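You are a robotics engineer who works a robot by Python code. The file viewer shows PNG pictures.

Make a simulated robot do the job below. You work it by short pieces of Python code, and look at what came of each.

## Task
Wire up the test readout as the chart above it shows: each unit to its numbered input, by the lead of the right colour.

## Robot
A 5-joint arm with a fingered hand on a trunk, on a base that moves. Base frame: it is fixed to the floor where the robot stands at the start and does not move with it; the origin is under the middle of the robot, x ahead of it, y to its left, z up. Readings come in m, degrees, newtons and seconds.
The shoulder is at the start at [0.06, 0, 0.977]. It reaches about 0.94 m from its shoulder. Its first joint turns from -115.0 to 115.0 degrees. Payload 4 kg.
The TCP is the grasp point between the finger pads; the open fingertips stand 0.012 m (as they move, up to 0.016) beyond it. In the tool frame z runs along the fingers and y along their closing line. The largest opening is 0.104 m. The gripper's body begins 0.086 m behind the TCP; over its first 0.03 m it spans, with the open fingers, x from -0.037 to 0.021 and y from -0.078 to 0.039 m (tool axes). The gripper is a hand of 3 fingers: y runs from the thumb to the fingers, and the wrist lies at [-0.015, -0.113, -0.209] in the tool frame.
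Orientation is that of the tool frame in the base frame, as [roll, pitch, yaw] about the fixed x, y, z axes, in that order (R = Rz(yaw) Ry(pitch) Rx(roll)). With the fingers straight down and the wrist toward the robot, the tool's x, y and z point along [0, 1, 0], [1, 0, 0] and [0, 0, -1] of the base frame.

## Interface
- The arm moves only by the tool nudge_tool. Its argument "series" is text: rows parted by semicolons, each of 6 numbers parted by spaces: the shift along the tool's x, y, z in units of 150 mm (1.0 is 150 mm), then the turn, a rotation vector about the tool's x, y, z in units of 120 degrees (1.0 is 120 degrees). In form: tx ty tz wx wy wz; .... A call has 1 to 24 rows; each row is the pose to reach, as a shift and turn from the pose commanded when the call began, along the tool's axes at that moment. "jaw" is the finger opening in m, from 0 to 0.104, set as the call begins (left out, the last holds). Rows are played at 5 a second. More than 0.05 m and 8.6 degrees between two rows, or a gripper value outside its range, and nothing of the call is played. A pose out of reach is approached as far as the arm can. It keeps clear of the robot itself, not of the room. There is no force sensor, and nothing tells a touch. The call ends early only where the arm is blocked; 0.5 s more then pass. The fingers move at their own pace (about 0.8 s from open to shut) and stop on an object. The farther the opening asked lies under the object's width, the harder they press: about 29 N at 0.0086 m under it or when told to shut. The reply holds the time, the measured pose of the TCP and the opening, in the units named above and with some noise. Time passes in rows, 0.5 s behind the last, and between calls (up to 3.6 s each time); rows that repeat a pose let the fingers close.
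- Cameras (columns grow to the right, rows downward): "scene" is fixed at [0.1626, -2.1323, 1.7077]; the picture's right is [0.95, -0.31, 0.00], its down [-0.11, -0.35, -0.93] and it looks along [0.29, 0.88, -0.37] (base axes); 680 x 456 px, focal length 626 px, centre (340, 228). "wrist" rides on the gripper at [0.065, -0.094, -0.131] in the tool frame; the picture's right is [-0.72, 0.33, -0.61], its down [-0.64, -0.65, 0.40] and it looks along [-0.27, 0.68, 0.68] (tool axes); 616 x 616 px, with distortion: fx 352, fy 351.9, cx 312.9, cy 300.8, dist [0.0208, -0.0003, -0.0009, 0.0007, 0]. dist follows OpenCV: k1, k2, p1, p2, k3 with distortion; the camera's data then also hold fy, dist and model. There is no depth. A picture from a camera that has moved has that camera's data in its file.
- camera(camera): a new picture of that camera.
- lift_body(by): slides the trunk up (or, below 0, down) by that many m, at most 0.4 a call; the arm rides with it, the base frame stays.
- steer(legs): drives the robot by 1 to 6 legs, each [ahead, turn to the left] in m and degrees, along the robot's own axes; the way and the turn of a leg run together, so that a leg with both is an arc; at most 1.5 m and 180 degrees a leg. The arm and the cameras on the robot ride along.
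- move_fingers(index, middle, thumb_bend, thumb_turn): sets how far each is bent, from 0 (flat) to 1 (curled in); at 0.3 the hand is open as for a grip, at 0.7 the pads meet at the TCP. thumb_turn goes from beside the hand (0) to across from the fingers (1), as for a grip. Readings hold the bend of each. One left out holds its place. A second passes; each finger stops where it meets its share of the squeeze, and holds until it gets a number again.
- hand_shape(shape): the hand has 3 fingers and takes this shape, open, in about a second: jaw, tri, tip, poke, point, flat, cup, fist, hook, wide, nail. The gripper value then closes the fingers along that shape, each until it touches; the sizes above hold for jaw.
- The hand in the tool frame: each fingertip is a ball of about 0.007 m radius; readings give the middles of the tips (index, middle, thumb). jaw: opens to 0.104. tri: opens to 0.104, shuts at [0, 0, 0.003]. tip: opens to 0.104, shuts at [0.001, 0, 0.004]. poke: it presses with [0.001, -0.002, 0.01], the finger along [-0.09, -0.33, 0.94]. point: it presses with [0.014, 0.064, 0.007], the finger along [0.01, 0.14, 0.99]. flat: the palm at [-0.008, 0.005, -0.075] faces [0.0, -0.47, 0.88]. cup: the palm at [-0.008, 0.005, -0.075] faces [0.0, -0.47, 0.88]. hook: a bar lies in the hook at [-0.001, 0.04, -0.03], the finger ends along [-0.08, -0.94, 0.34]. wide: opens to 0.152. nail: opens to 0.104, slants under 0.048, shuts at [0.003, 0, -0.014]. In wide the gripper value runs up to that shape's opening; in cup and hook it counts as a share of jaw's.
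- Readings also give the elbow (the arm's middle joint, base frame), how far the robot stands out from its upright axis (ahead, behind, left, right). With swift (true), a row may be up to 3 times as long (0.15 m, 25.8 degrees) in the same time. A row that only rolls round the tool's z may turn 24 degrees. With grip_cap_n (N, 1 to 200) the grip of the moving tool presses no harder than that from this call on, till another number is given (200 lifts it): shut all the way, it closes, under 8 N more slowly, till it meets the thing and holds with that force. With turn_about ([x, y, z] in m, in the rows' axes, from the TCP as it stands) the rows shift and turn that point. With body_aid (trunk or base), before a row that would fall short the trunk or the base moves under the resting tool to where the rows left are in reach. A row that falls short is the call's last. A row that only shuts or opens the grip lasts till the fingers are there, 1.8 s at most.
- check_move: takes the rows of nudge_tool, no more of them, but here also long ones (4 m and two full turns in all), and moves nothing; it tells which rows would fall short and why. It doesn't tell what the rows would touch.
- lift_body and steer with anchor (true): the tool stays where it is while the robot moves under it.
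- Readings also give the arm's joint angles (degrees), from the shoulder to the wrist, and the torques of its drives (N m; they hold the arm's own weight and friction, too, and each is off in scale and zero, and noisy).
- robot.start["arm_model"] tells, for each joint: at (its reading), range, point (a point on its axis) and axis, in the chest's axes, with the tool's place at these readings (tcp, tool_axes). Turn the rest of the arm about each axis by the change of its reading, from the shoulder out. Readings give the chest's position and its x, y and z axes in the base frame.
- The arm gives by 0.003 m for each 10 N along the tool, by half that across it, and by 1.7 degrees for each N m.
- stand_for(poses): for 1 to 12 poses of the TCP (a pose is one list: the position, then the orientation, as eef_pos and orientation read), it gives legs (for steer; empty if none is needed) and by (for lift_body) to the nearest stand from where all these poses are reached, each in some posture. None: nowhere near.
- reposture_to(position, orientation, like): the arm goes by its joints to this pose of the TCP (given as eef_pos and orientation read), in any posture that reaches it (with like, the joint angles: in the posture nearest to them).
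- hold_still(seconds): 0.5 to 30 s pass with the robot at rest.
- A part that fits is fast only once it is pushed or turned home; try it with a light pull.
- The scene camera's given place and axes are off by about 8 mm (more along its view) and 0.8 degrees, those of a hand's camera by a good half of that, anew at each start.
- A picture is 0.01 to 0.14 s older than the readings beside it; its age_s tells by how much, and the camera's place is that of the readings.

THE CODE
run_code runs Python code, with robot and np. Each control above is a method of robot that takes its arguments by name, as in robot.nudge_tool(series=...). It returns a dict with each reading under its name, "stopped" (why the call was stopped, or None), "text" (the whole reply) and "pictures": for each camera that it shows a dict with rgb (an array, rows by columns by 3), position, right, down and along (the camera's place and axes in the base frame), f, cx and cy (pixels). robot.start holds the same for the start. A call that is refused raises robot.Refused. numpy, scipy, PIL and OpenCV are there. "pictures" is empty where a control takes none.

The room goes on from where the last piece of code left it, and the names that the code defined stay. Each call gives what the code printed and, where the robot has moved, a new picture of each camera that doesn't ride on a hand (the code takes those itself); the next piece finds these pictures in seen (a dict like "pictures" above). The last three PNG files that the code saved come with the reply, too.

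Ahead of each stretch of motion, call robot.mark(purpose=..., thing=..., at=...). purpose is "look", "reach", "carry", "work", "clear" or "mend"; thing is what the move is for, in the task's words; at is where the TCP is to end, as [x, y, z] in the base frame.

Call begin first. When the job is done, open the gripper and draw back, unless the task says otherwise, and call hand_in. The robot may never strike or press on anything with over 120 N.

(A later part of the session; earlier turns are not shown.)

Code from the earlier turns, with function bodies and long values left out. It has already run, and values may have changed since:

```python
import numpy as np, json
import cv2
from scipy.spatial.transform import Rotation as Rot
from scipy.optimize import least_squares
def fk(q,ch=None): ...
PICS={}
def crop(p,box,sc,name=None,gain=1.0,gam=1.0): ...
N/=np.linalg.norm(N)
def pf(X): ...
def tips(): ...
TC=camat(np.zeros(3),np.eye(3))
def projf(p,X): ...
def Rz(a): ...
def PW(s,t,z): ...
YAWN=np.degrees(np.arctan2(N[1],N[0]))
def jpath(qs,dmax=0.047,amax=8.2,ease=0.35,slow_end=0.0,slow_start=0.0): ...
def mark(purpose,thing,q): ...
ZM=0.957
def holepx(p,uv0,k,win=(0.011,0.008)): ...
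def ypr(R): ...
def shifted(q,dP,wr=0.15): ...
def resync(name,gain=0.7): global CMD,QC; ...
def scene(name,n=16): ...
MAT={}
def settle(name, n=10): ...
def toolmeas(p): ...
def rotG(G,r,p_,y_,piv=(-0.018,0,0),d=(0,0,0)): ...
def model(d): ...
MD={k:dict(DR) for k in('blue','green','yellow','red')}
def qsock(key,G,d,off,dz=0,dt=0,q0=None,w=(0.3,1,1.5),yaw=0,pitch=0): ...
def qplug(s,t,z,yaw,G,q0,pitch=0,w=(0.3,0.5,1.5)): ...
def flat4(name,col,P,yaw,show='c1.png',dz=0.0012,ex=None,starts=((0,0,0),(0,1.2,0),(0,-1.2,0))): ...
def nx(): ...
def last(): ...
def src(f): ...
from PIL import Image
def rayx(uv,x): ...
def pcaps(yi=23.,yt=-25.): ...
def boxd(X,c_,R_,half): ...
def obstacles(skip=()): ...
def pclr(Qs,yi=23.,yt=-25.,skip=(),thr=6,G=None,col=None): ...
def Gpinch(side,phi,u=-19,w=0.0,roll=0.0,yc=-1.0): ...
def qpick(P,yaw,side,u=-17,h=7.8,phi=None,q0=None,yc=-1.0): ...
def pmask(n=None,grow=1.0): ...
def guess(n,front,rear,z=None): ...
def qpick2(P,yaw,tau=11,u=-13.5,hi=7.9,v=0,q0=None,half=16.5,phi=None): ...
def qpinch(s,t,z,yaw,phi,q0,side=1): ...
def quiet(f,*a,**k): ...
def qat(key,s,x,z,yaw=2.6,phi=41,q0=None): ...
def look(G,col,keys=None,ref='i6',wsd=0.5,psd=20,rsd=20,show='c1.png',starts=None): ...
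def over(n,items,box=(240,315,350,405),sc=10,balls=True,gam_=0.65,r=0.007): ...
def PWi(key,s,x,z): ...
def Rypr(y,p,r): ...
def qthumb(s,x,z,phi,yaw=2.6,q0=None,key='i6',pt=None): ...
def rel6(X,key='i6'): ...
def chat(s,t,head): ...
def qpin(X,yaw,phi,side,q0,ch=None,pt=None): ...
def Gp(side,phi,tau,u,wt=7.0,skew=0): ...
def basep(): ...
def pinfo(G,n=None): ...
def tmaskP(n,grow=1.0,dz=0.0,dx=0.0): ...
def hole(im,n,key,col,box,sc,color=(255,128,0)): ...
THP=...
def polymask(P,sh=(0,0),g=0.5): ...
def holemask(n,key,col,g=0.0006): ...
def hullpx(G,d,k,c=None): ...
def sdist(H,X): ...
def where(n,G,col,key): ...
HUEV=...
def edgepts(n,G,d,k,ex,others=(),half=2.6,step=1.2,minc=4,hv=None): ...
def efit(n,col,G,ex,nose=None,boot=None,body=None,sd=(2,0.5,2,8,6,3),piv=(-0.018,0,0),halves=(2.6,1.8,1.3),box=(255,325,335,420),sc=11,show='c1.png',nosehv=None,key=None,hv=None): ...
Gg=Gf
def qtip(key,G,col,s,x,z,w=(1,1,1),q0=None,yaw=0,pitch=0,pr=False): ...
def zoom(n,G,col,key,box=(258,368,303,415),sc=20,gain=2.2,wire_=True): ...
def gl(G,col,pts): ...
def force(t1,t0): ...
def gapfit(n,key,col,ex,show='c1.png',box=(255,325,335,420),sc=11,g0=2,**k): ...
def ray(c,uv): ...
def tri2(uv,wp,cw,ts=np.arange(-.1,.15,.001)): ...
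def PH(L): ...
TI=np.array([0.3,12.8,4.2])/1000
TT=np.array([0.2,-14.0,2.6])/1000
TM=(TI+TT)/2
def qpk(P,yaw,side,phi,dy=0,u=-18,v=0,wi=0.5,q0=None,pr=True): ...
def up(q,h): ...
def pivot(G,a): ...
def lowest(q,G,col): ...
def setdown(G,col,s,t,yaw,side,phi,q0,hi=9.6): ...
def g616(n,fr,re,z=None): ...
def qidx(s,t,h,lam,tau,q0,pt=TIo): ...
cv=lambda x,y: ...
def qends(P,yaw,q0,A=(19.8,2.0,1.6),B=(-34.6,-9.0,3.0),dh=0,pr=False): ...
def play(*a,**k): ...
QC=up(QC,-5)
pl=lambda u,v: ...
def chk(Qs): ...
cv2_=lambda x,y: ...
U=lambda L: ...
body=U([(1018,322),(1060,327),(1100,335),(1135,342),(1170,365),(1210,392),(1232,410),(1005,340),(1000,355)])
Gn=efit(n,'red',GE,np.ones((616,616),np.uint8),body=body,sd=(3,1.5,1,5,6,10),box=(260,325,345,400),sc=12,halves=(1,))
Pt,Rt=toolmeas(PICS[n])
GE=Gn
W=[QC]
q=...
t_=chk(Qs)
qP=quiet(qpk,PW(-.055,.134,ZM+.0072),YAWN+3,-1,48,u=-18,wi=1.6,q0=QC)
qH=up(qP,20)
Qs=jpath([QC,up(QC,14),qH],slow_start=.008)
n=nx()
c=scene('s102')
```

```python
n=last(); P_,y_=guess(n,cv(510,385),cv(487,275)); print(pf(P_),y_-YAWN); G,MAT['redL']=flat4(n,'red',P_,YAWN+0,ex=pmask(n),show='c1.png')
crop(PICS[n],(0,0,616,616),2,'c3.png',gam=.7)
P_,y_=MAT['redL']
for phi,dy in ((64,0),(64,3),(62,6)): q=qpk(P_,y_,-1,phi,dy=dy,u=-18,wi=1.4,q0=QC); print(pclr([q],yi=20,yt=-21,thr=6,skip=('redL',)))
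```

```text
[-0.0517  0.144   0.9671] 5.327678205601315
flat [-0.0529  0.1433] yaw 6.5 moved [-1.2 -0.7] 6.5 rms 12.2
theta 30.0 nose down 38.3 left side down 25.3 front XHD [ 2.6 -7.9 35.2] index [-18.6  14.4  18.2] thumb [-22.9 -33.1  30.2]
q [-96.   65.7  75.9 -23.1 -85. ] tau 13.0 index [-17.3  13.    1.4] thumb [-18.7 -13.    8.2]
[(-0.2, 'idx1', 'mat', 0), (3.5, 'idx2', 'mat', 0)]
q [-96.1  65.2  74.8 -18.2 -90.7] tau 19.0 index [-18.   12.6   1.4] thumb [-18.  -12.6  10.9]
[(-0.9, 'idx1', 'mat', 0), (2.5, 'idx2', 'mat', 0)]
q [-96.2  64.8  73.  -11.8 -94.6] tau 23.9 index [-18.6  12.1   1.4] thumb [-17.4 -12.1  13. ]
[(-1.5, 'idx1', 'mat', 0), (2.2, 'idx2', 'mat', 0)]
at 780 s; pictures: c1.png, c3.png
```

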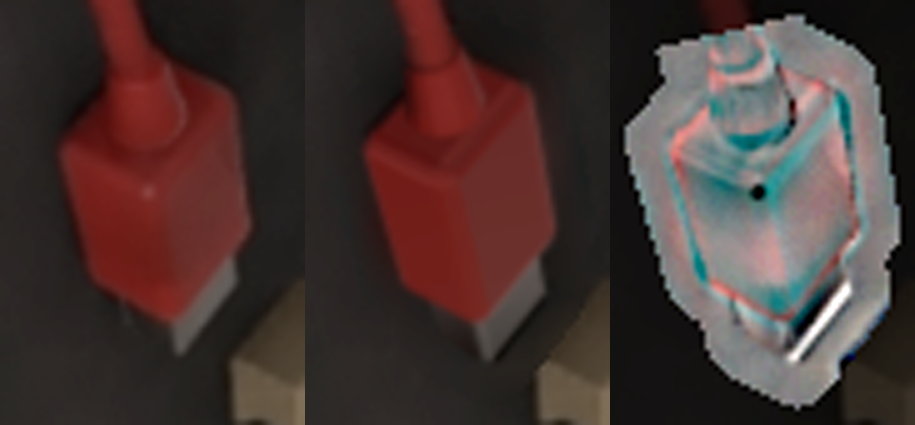

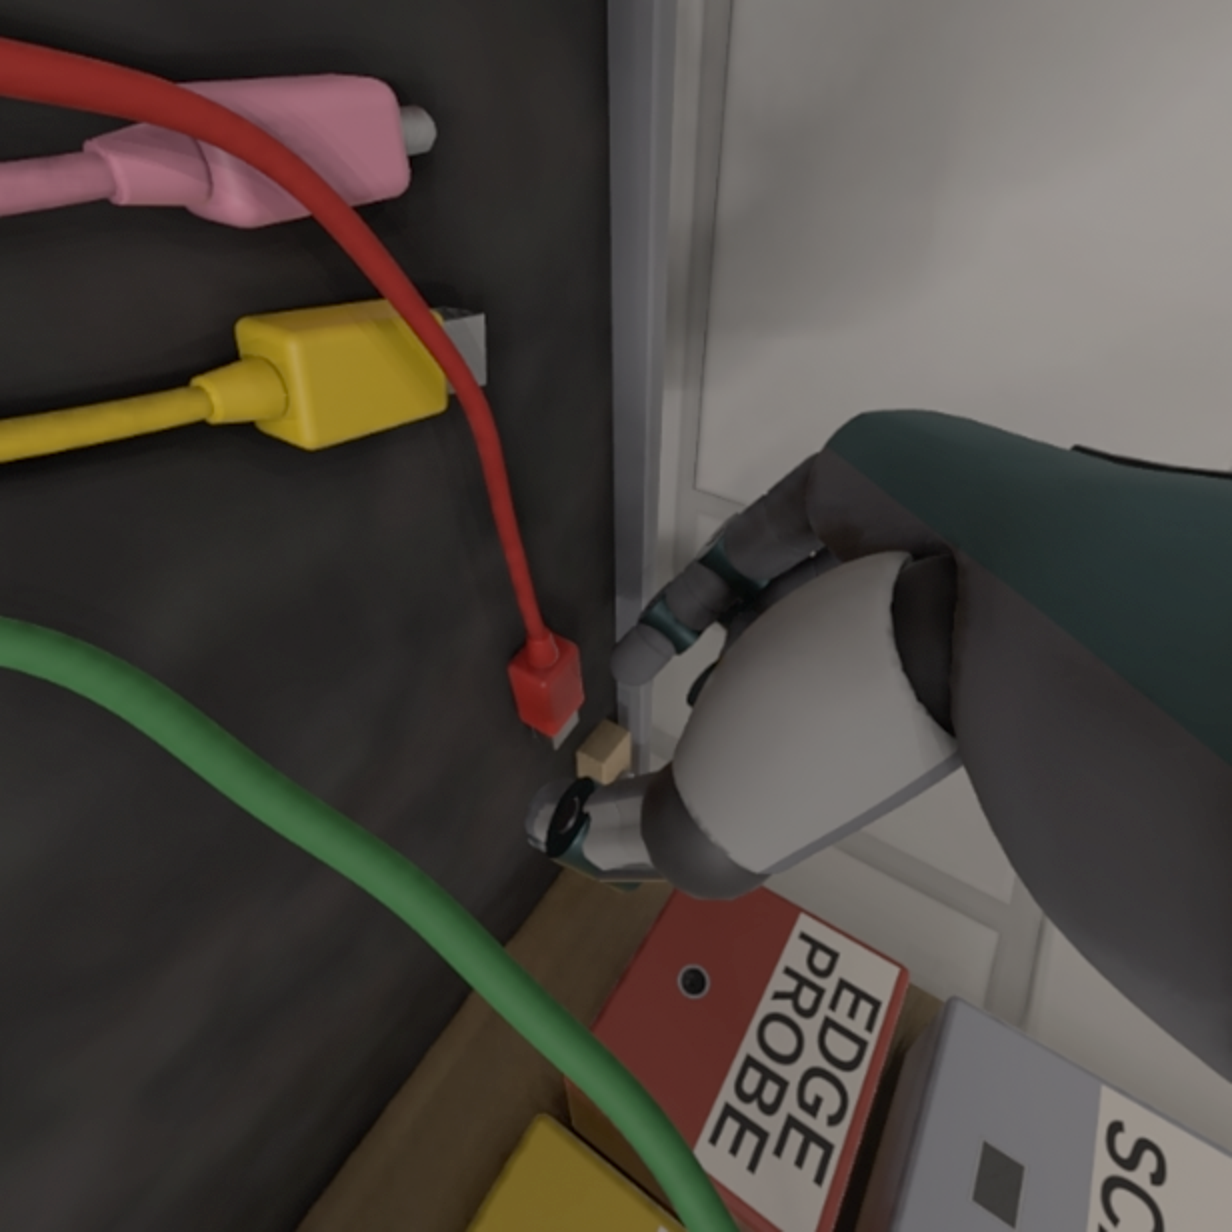

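```python
n=last(); Gn=efit(n,'red',G,pmask(n),sd=(3,3,0.7,4,5,5),box=(245,305,310,385),sc=12,nose=np.array([cv(512,457),cv(535,430),cv(556,400),cv(470,432)])/2-.4)
Pt,Rt=toolmeas(PICS[n]); print(ypr(Rz(YAWN).T@Rt@Gn[1]), pf(Pt+Rt@Gn[0])-[0,0,ZM])
```

```text
efit [ 0.9 -0.2  0.3  2.4  4.6  2.8  0.2] sd [0.9 0.5 0.5 1.1 0.4 0.5 0.1] n 73 4 rms px 0.19
tau 15.0  phi 51.0 skew 7.2 index [-20.3  15.4  17.2] thumb [-27.8 -31.4  30.5]
[9.2 4.6 2.4] [-0.0522  0.1441  0.0062]
at 780 s; pictures: c1.png
```

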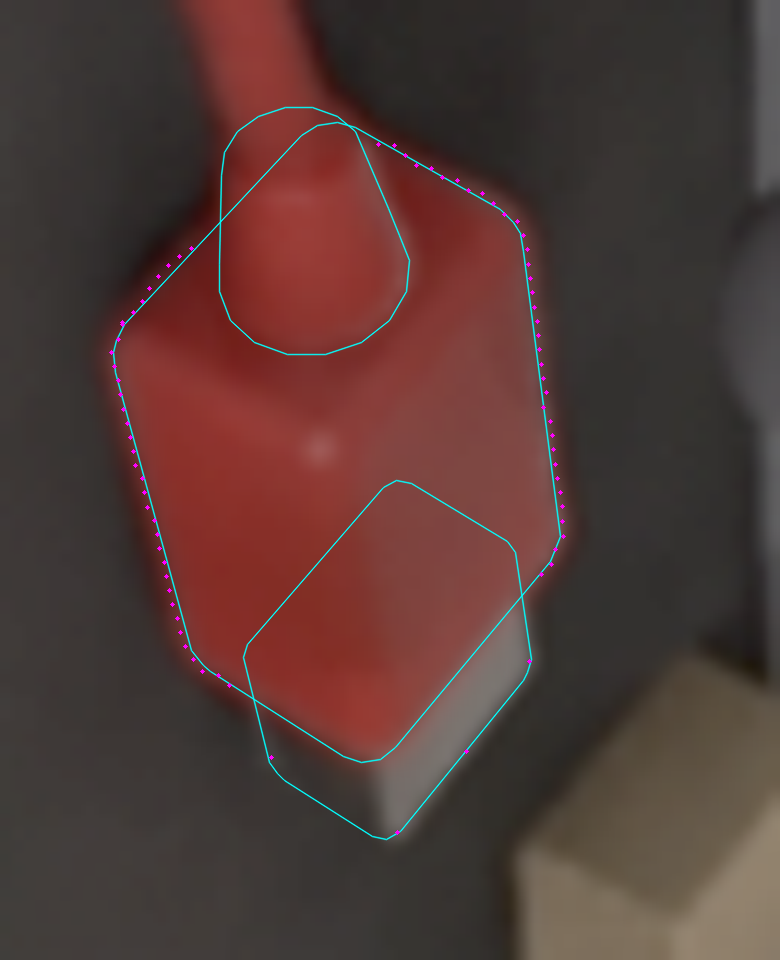

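```python
Pp=Pt+Rt@Gn[0]; Rp=Rz(YAWN+8.5)@Rot.from_euler('y',4.5,degrees=True).as_matrix(); Pp[2]=ZM+.0068
def Gof(q,Pp,Rp): P,R=fk(q); return (R.T@(Pp-P),R.T@Rp)
for phi,dy in ((60,-6),(60,-4.5),(60,-3),(63,-4.5)):
    q=qpk(Pp,YAWN+8.5,-1,phi,dy=dy,u=-18,wi=1.5,q0=QC); Gq=Gof(q,Pp,Rp); print('   X err',qsock('X',Gq,MD['red'],0,q0=[-92,53,75,-12,-80],w=(1,1,1))[1],pclr([q],yi=20,yt=-21,thr=6,skip=('redL',)))
```

```text
q [-95.7  65.9  75.6 -24.2 -75.7] tau 5.8 index [-15.9  13.1   1.5] thumb [-20.1 -13.1   5.1]
   X err [1.9 1.5 5.3] [(0.8, 'idx1', 'mat', 0), (4.6, 'th1', 'mat', 0), (5.8, 'idx2', 'mat', 0)]
q [-95.8  65.5  74.9 -21.1 -78.7] tau 9.1 index [-16.3  13.1   1.5] thumb [-19.7 -13.1   6.6]
   X err [2.1 1.6 5.2] [(0.4, 'idx1', 'mat', 0), (5.3, 'idx2', 'mat', 0)]
q [-95.8  65.3  74.2 -18.4 -81.5] tau 12.1 index [-16.7  13.    1.5] thumb [-19.3 -13.    8. ]
   X err [2.2 1.7 5.2] [(-0.0, 'idx1', 'mat', 0), (4.8, 'idx2', 'mat', 0)]
q [-95.8  66.1  76.2 -26.2 -79.6] tau 7.8 index [-16.3  13.1   1.5] thumb [-19.7 -13.1   5.9]
   X err [1.8 1.4 5.4] [(0.5, 'idx1', 'mat', 0), (4.7, 'idx2', 'mat', 0), (5.8, 'th1', 'mat', 0)]
at 780 s; pictures: none, as the robot has not moved
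```

```python
resync(last(),0.9)
Pc=Pp+Rz(YAWN+8.5)@[-.018,-.0068,0]+Rz(YAWN+3.7)@[.018,0,0]; Pc[2]=ZM+.0072
qP=qpk(Pc,YAWN+3.7,-1,61,u=-18,wi=1.6,q0=QC); MAT['redL']=(Pp+[0,0,.0005],YAWN+8.5)
Qs=jpath([QC,up(qP,14),up(qP,5),qP],dmax=.012,amax=6,slow_end=.003); print(len(Qs),pclr(Qs,yi=23.6,yt=-25.6,thr=3),chk(Qs))
mark('reach','red plug',qP); play(Qs); n=nx(); settle(n); print(n)
Image.fromarray(over(n,[((Pp,Rp),'red',(0,255,255))],box=(240,310,350,430),sc=8)).save('c2.png')
```

```text
q [-95.4  65.2  76.4 -23.2 -79.2] tau 8.9 index [-17.3  13.2   1.6] thumb [-18.7 -13.2   6.6]
6 [(-0.1, 'idx1', 'mat', 5), (1.6, 'idx1', 'redL', 5)] every row is in reach
fingertips at the last pose, as now bent (base frame): [[0.71, 0.237, 0.968], [0.674, 0.208, 1.004], [0.717, 0.189, 0.976]]
t 781.4 rows 6 stopped None | err mm [ 0.1  0.4 -0.1] deg [ 0.15  0.14 -0.11] | q [-95.4  65.3  76.1 -23.  -79. ] gap 0.035
settled after 2
w406
at 781 s; pictures: scene, c2.png
```

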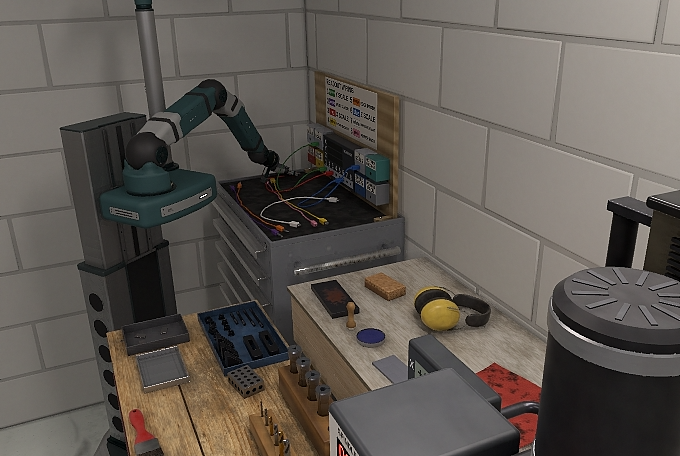

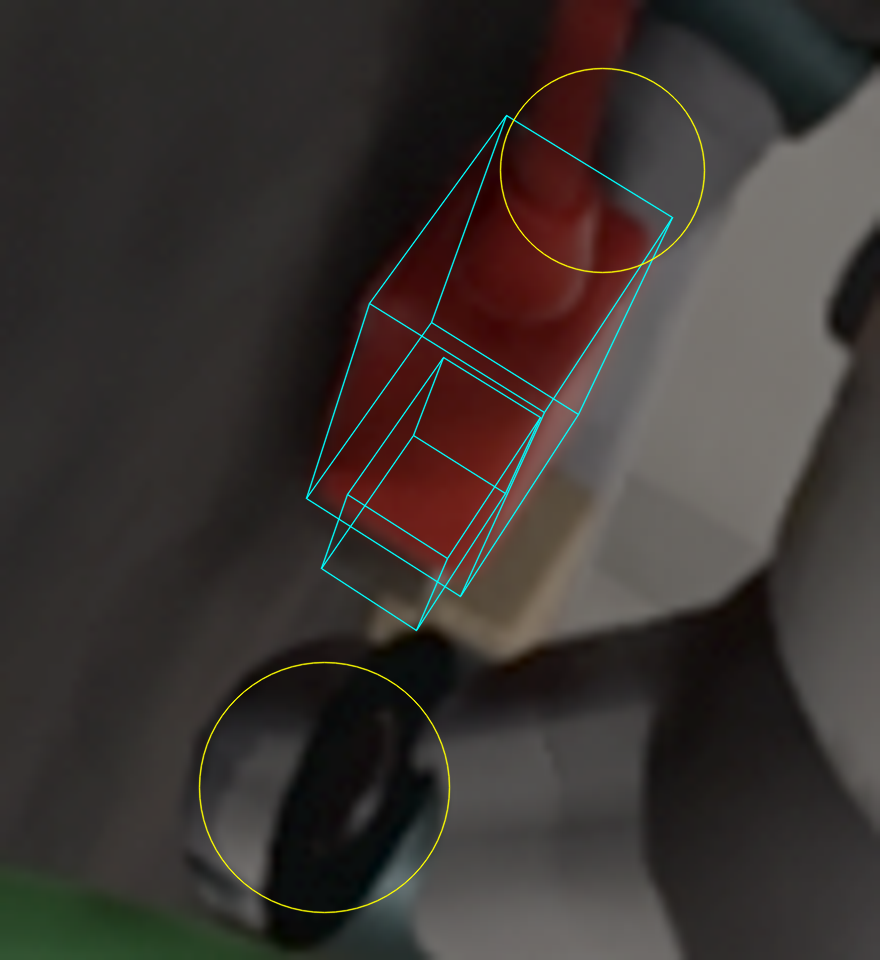

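```python
play([QC],jaw=0.0,cap=6.5,hold=2); n=nx(); settle(n); print(n,tips())
Pt,Rt=toolmeas(PICS[n]); Rq=Rz(YAWN+4)@Rot.from_euler('y',4,degrees=True).as_matrix(); G0=(Rt.T@(Pc-Pt),Rt.T@Rq)
exT=polymask(THP)
Gn=efit(n,'red',G0,exT,sd=(2,1,1,4,4,5),box=(255,325,335,420),sc=11); print(ypr(Rz(YAWN).T@Rt@Gn[1]))
```

```text
t 783.4 rows 3 stopped None | err mm [-0.2  0.2 -0.5] deg [ 0.07  0.26 -0.06] | q [-95.4  65.3  76.2 -23.  -79. ] gap 0.0139
settled after 2
w407 [[ 0.0012  0.0131  0.0043]
 [-0.0088 -0.0025 -0.0539]
 [ 0.     -0.0132  0.0025]]
efit [-2.  -0.2 -0.1 -4.2 -1.5  1.3  0.3] sd [1.1 0.8 0.2 0.9 1.  3.8 0.2] n 58 0 rms px 0.31
tau 4.6  phi 63.1 skew 2.0 index [-15.2  13.7   0.4] thumb [-17.2 -12.3   4.4]
[ 5.3  2.5 -4.1]
at 783 s; pictures: scene, c1.png
```

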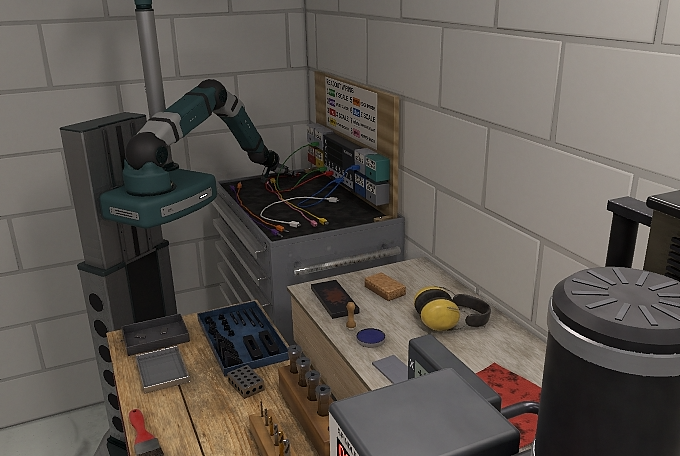

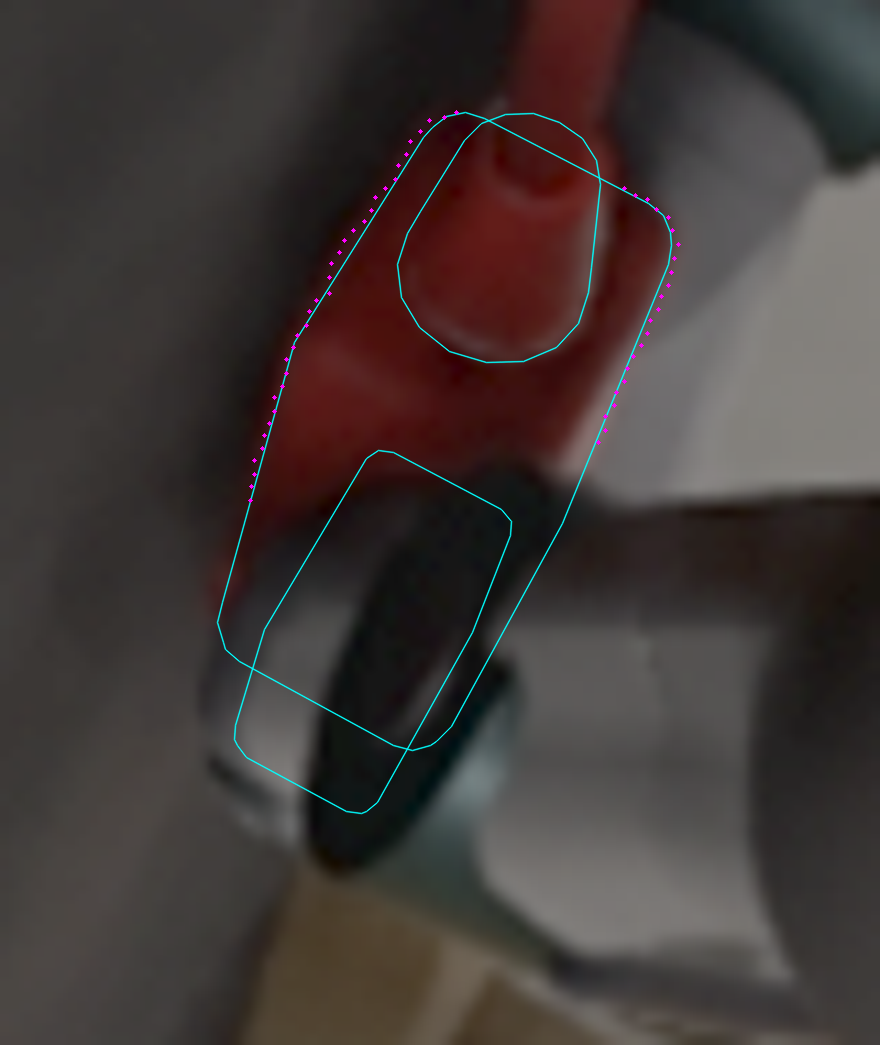

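```python
G=Gn; qS=qtip('X',G,'red',-10,0,0,q0=[-92,53,75,-12,-80],pr=True); qB=qtip('X',G,'red',-26,-3,-6,q0=qS)
W=[QC,up(QC,14),shifted(QC,-.004*N+[0,0,.07]),qB,qS]
Qs=jpath(W,dmax=.035,slow_start=.006,slow_end=.008); t_=chk(Qs); print(len(Qs),pclr(Qs[1:],yi=13,yt=-14,thr=6,skip=('redL',),G=G,col='red'),t_)
if t_.startswith('every'):
    mark('carry','red plug',qtip('X',G,'red',12.8,0,0,q0=qS)); play(Qs); MAT.pop('redL'); n=nx(); settle(n); print(n,tips())
    crop(PICS[n],(100,250,400,550),3.4,'c2.png',gam=.7)
    Gn=efit(n,'red',G,exT,sd=(2,1,1,4,4,4),key='X')
```

```text
[-92.9  50.8  80.2 -17.  -76.1] [0.6 0.5 1.7]
8 [] every row is in reach
fingertips at the last pose, as now bent (base frame): [[0.744, 0.213, 1.111], [0.698, 0.195, 1.148], [0.745, 0.187, 1.115]]
t 785.5 rows 8 stopped None | err mm [-0.4 -0.7  0.6] deg [ 0.01 -0.06 -0.01] | q [-92.9  50.8  80.3 -17.2 -76.1] gap 0.013
w408 [[ 0.0012  0.0131  0.0043]
 [-0.0086 -0.0026 -0.059 ]
 [ 0.0006 -0.0125  0.0017]]
efit [-0.6 -0.4  0.  -0.3 -1.2  0.1  0.2] sd [1.1 0.8 0.2 0.8 0.8 3.1 0.2] n 58 0 rms px 0.20
tau 4.3  phi 61.9 skew 2.0 index [-14.6  14.1   0.3] thumb [-17.5 -11.2   4. ]
at 786 s; pictures: scene, c2.png, c1.png
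```

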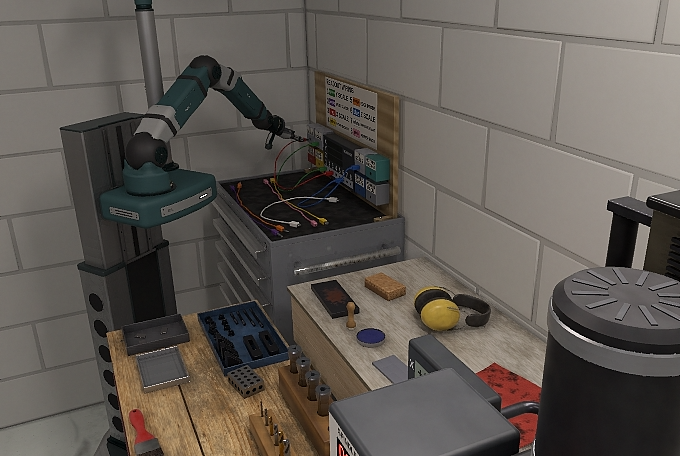

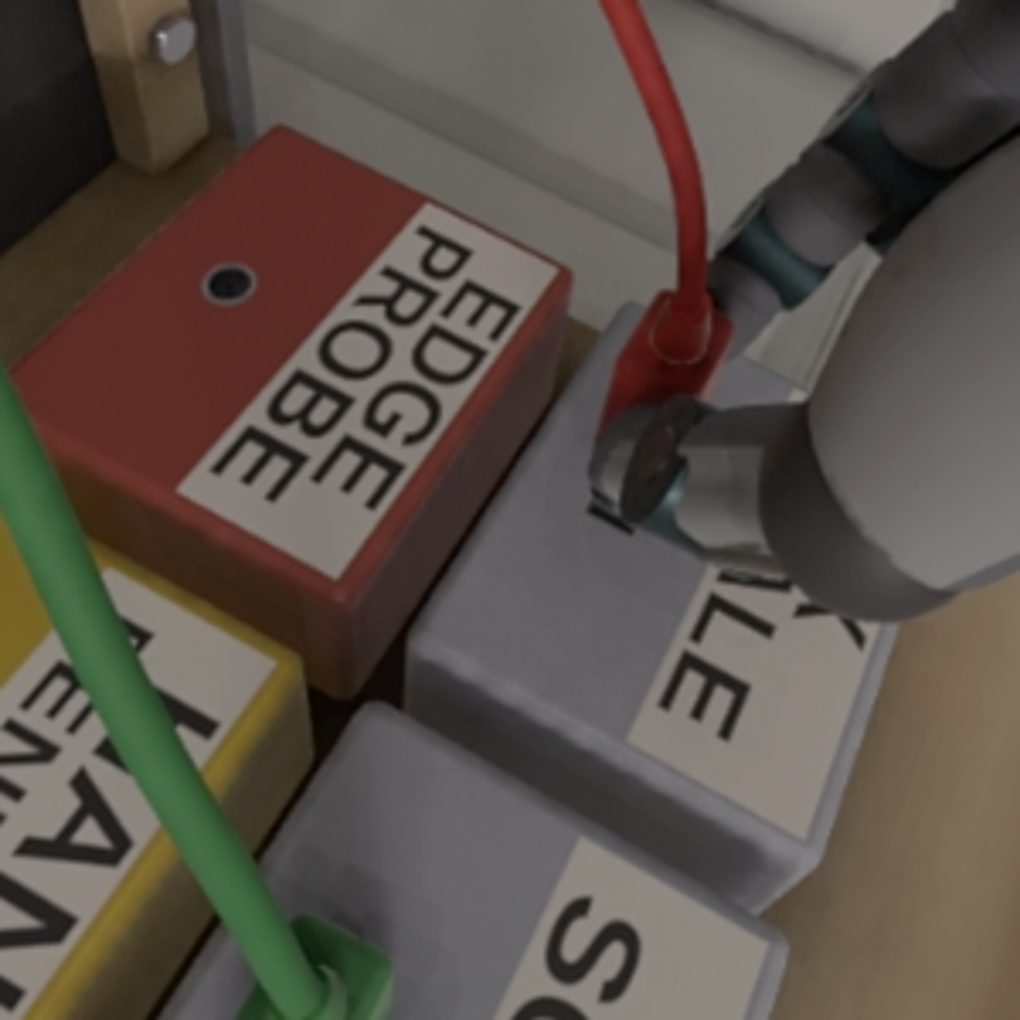

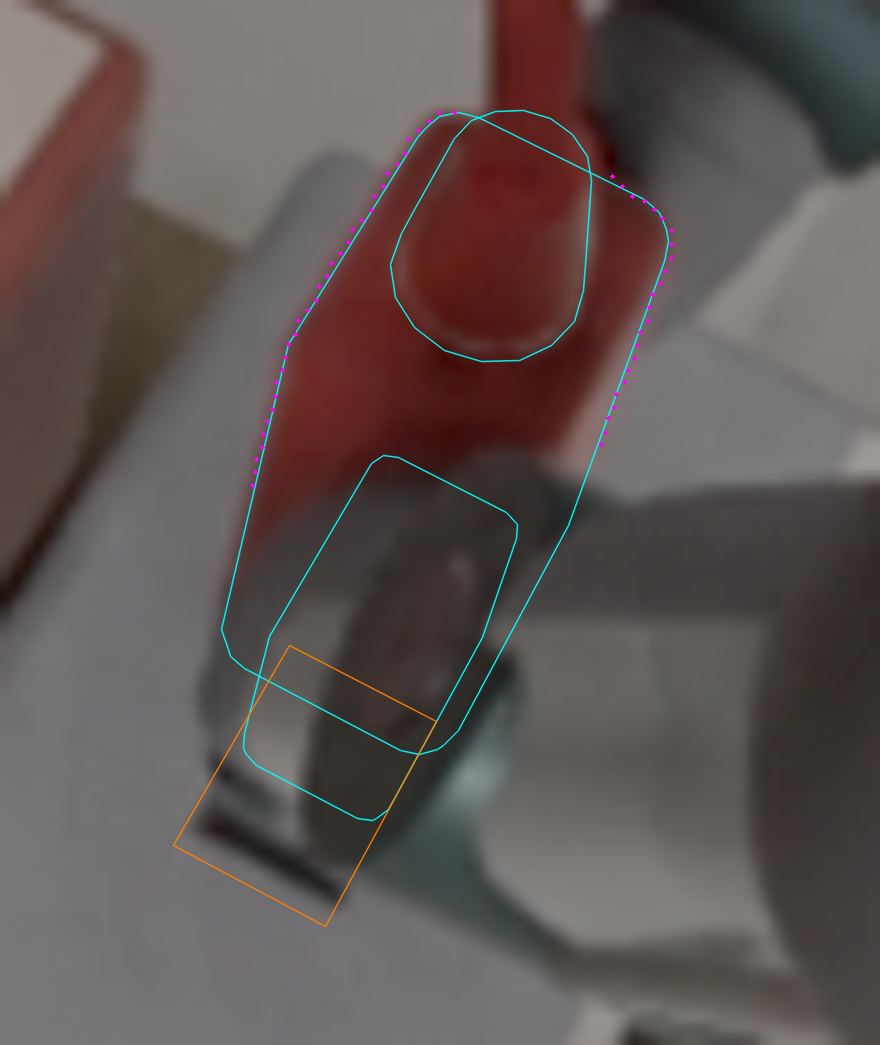

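```python
box=(265,328,322,412)
ims=[np.array(crop(PICS[k],box,10,gam=.5)) for k in ('w374','w407','w408')]
Image.fromarray(np.hstack(ims)).save('c1.png')
print([ (k,PICS[k]['st']['fingertips']) for k in ('w374','w375','w376','w408')])
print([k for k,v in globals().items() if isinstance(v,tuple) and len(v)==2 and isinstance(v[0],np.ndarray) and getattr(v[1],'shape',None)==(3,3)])
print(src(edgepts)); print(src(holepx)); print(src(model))
```

```text
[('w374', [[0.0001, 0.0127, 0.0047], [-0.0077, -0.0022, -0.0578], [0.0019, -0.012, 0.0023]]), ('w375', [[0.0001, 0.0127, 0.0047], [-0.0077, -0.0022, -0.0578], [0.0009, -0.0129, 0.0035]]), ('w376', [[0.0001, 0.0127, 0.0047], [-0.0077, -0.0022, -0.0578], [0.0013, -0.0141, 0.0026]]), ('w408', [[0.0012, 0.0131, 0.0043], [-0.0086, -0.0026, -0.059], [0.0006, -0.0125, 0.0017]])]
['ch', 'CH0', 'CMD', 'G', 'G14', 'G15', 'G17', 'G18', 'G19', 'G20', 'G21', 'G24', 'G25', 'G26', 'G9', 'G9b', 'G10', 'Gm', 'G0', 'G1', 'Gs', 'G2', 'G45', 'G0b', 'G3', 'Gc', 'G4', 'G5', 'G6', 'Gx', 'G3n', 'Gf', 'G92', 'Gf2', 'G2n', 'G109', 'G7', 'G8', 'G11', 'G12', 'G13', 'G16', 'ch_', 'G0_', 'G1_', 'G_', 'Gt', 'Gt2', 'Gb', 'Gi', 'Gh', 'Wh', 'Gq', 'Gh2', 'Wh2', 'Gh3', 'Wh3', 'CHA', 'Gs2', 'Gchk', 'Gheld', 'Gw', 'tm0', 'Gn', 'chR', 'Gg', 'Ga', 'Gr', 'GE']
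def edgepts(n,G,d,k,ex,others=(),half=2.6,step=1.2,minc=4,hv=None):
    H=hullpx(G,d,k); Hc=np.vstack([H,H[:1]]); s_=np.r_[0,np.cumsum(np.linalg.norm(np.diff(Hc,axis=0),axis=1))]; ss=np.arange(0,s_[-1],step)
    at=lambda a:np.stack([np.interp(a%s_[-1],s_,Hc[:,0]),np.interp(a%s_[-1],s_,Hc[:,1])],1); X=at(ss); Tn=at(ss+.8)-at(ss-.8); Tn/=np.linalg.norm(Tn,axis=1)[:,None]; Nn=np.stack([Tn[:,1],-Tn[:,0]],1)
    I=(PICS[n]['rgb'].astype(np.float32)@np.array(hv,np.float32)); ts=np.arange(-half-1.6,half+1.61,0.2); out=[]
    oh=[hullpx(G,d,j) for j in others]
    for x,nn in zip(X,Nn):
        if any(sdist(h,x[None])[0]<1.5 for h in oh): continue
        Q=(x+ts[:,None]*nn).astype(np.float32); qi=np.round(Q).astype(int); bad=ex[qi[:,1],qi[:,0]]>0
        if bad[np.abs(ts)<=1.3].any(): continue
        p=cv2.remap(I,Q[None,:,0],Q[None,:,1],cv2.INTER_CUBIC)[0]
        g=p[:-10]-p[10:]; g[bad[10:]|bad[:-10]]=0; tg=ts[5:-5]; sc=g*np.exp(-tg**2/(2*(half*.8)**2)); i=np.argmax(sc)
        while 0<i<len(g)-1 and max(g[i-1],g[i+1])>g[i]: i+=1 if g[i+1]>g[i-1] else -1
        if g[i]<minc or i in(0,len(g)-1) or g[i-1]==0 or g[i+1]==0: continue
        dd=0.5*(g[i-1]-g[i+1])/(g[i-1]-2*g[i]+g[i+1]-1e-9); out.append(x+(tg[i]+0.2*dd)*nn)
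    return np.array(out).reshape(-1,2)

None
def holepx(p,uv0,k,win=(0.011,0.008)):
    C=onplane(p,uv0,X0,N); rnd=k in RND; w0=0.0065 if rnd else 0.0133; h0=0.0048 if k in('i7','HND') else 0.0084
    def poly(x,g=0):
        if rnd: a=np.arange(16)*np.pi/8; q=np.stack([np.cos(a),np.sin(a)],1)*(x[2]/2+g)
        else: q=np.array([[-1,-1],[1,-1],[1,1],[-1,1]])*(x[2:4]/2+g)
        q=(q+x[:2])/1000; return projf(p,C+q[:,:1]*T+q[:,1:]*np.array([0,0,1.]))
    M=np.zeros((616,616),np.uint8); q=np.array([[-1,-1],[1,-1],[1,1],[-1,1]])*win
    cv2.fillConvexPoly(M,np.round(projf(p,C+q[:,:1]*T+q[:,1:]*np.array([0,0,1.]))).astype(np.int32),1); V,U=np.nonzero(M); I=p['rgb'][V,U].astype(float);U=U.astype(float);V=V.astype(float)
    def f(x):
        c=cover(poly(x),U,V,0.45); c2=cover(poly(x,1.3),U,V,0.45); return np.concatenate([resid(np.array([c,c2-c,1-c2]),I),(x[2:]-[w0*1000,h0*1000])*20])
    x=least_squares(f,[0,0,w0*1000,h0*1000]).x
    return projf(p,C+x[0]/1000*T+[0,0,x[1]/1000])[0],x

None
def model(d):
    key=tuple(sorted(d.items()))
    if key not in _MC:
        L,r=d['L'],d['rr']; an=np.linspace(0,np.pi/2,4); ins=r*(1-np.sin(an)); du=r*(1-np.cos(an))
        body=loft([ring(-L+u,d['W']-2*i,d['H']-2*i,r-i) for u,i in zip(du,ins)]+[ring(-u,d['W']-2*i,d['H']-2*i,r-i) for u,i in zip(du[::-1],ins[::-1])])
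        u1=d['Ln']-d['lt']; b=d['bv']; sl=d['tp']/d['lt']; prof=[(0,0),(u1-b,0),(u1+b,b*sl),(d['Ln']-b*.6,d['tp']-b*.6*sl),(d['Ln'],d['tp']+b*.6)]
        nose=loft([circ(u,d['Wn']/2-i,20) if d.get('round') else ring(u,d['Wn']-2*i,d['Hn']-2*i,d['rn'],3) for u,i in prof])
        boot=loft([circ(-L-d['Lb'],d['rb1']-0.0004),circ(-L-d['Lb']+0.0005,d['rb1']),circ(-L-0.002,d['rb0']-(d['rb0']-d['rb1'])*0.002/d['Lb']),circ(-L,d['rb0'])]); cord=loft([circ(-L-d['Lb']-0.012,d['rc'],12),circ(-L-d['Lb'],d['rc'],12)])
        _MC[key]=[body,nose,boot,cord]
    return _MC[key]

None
at 786 s; pictures: c1.png
```

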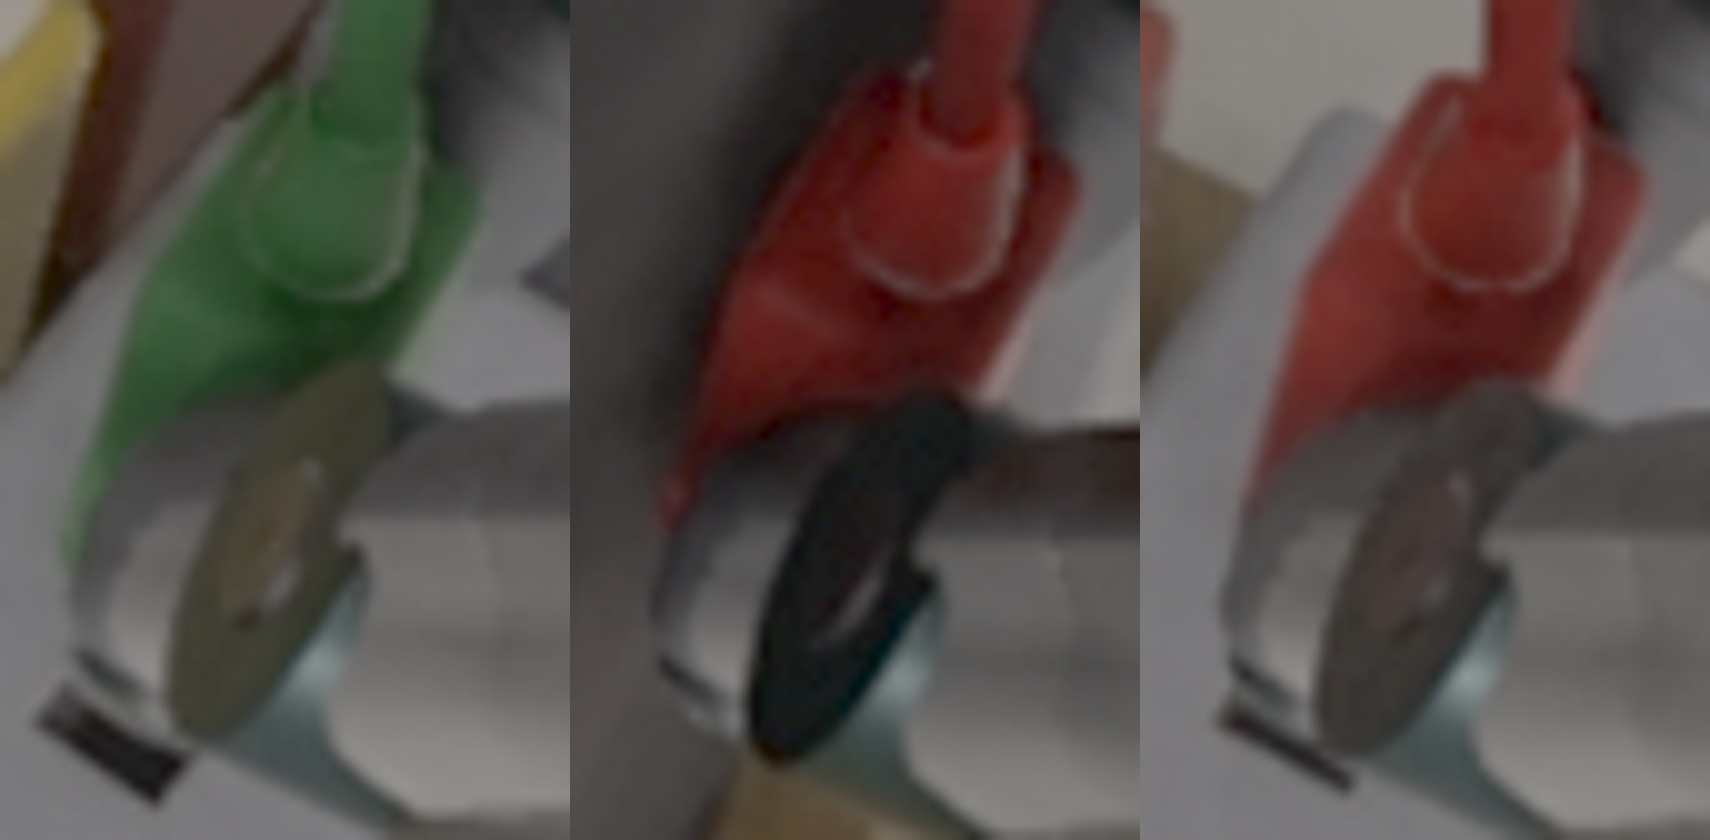

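```python
box=(262,378,296,414)
ims=[cv2.putText(np.array(crop(PICS[k],box,15,gain=2.0,gam=.8)),k,(5,20),0,.7,(255,255,0),2) for k in ('w374','w375','w376','w392','w407','w408')]
Image.fromarray(np.vstack([np.hstack(ims[:3]),np.hstack(ims[3:])])).save('c1.png')
for nm in ('Gg','Ga','Gr'): print(nm,end=' '); pinfo(globals()[nm],'w375')
```

```text
Gg tau 5.8  phi 64.0 skew -2.6 index [-18.9  12.8   2.2] thumb [-19.1 -12.7   4.6]
Ga tau 11.3  phi 64.1 skew -0.4 index [-17.5  12.7   1.2] thumb [-18.8 -12.5   6. ]
Gr tau 11.2  phi 30.7 skew 16.5 index [-11.1 -10.9   0.7] thumb [-18.3  12.9   6.9]
at 786 s; pictures: c1.png
```

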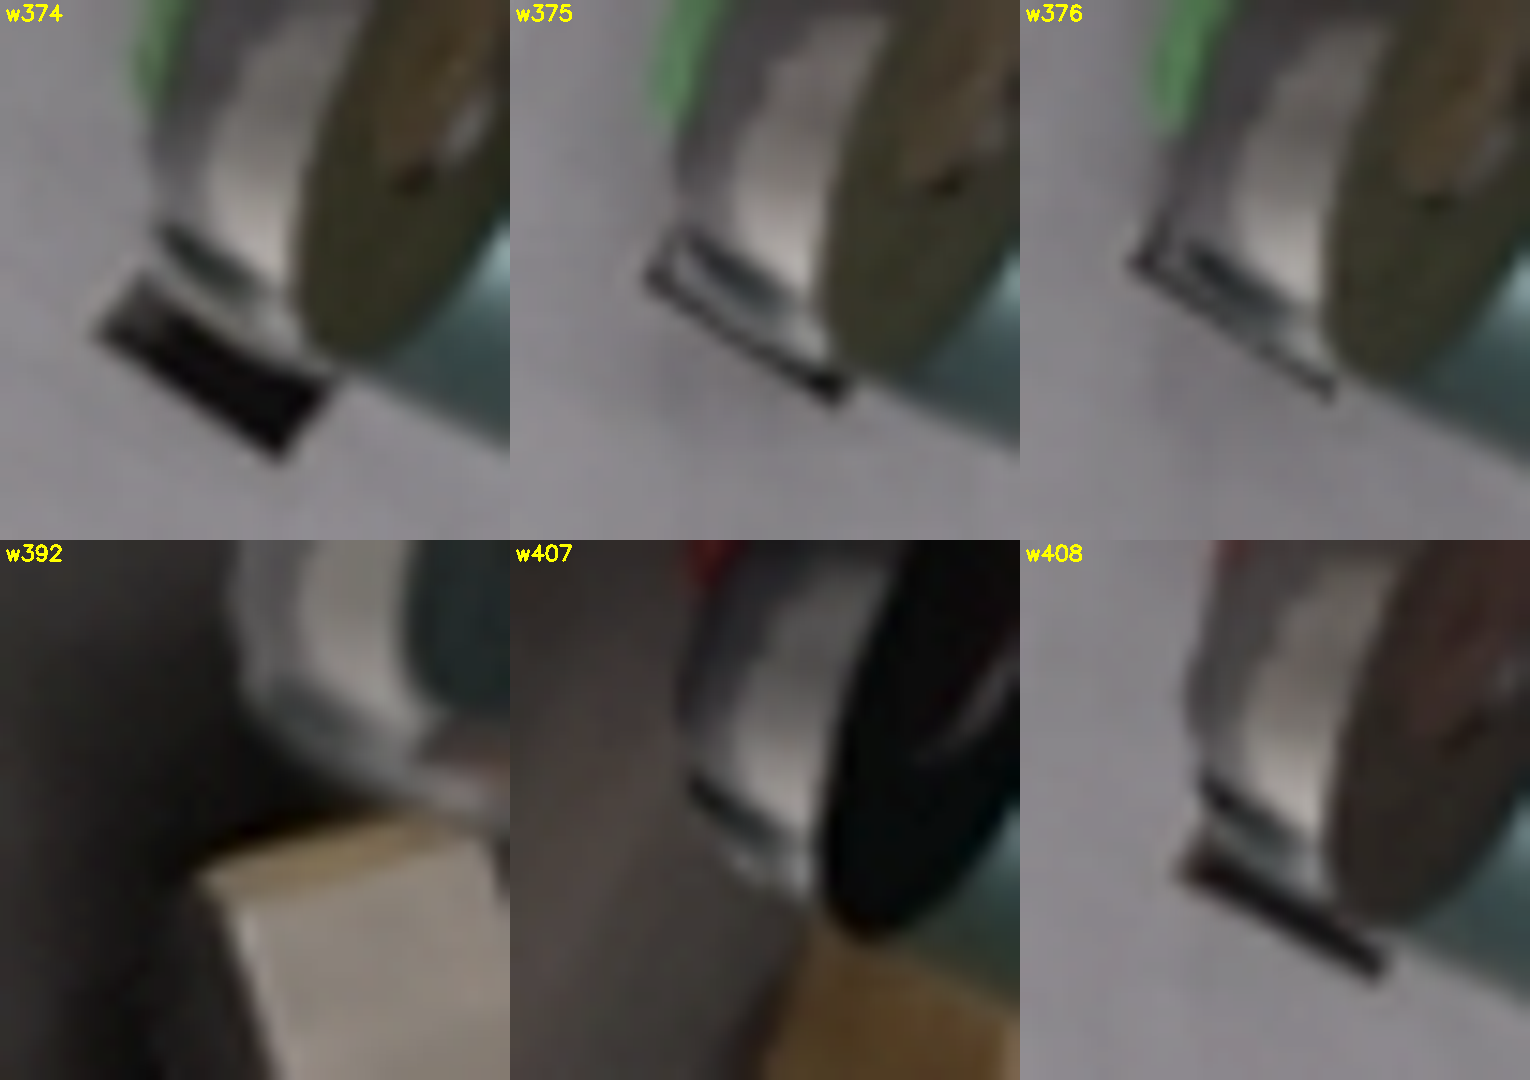

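```python
def cfit(n,col,G,ex,pts=(),sd=(3,3,1,5,5,3),vmid=0.05,box=(255,325,335,420),sc=11,key=None,show='c1.png',hv=None,nose=None,tip=(TI,TT),vsd=.25):
    "outline fit with the plug centred between the pads; pts: (plug point mm, pixel, sd px)"
    d=MD[col]; po=lambda x:rotG(G,x[3],x[4],x[5],piv=(-.018,0,0),d=x[:3]); x=np.zeros(7); mid=(tip[0]+tip[1])/2; Xn=np.zeros((0,2)) if nose is None else np.array(nose,float)
    for h in (2.6,1.8,1.3):
        Xb=edgepts(n,po(x),d,0,ex,others=(1,2,3),half=h,hv=hv or HUEV[col])
        def f(x):
            g=po(x); r=np.r_[(sdist(hullpx(g,d,0),Xb)-x[6])/0.6,sdist(hullpx(g,d,1),Xn)/0.4 if len(Xn) else []]
            e=[(projf(TC,g[0]+g[1]@np.array(a)/1000)[0]-u)/s_ for a,u,s_ in pts]
            return np.r_[r/(1+r**2/1.5)**.25,x/np.r_[sd,0.2],((g[1].T@(mid-g[0]))[1]*1000-vmid)/vsd,np.ravel(e)]
        r=least_squares(f,x,x_scale=[1,1,1,2,2,2,.3],jac='3-point'); x=r.x
    sdv=np.sqrt(np.diag(np.linalg.inv(r.jac.T@r.jac))); Gn=po(x); print('cfit',x.round(1),'sd',sdv.round(1),'n',len(Xb),'rms px %.2f'%np.sqrt(np.mean((sdist(hullpx(Gn,d,0),Xb)-x[6])**2))); pinfo(Gn,n)
    if show:
        im=np.array(crop(PICS[n],box,sc,gam=0.55)); px=lambda U:np.round((U-box[:2]+.5)*sc).astype(np.int32)
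        for k in (0,1,2): cv2.polylines(im,[px(hullpx(Gn,d,k))],True,(0,255,255),1,cv2.LINE_AA)
        for u in px(np.vstack([Xb,Xn])): cv2.circle(im,tuple(int(a) for a in u),2,(255,0,255),-1)
        if key: hole(im,n,key,col,box,sc)
        Image.fromarray(im).save(show)
    return Gn
Gg2=cfit('w375','green',Gg,exT,key='Y',show='c2.png',sd=(3,3,1,5,5,10))
G2=cfit('w408','red',Gn,exT,show='c1.png',sd=(3,3,1,5,5,10))
G2=cfit('w407','red',Gn,exT,show='c3.png',sd=(3,3,1,5,5,10))
print(where('w375',Gg2,'green','Y'))
```

```text
cfit [-0.4 -0.5  0.5 -1.  -1.   3.5  0.2] sd [0.6 0.3 0.1 0.8 1.1 4.6 0.1] n 55 rms px 0.22
tau 4.8  phi 62.6 skew 0.7 index [-17.6  13.3   2. ] thumb [-19.4 -12.2   4. ]
cfit [ 0.3  0.4 -0.1  0.1  0.3  2.   0.2] sd [0.9 0.3 0.1 0.8 0.9 4.2 0.2] n 59 rms px 0.25
tau 4.4  phi 62.0 skew 4.1 index [-14.4  13.6   0.4] thumb [-18.2 -11.6   4.1]
cfit [ 0.3  0.4 -0.1  0.2  1.4  1.3  0.3] sd [0.9 0.3 0.1 0.9 0.9 4.7 0.2] n 58 rms px 0.31
tau 4.5  phi 63.2 skew 3.5 index [-14.6  13.6   0.4] thumb [-17.3 -12.3   4.4]
tip (s,right,up) [-3.61  0.64  0.58] ypr [-2.2 -2.4 -3.4]
[-3.607   0.6448  0.5833]
at 786 s; pictures: c2.png, c1.png, c3.png
```

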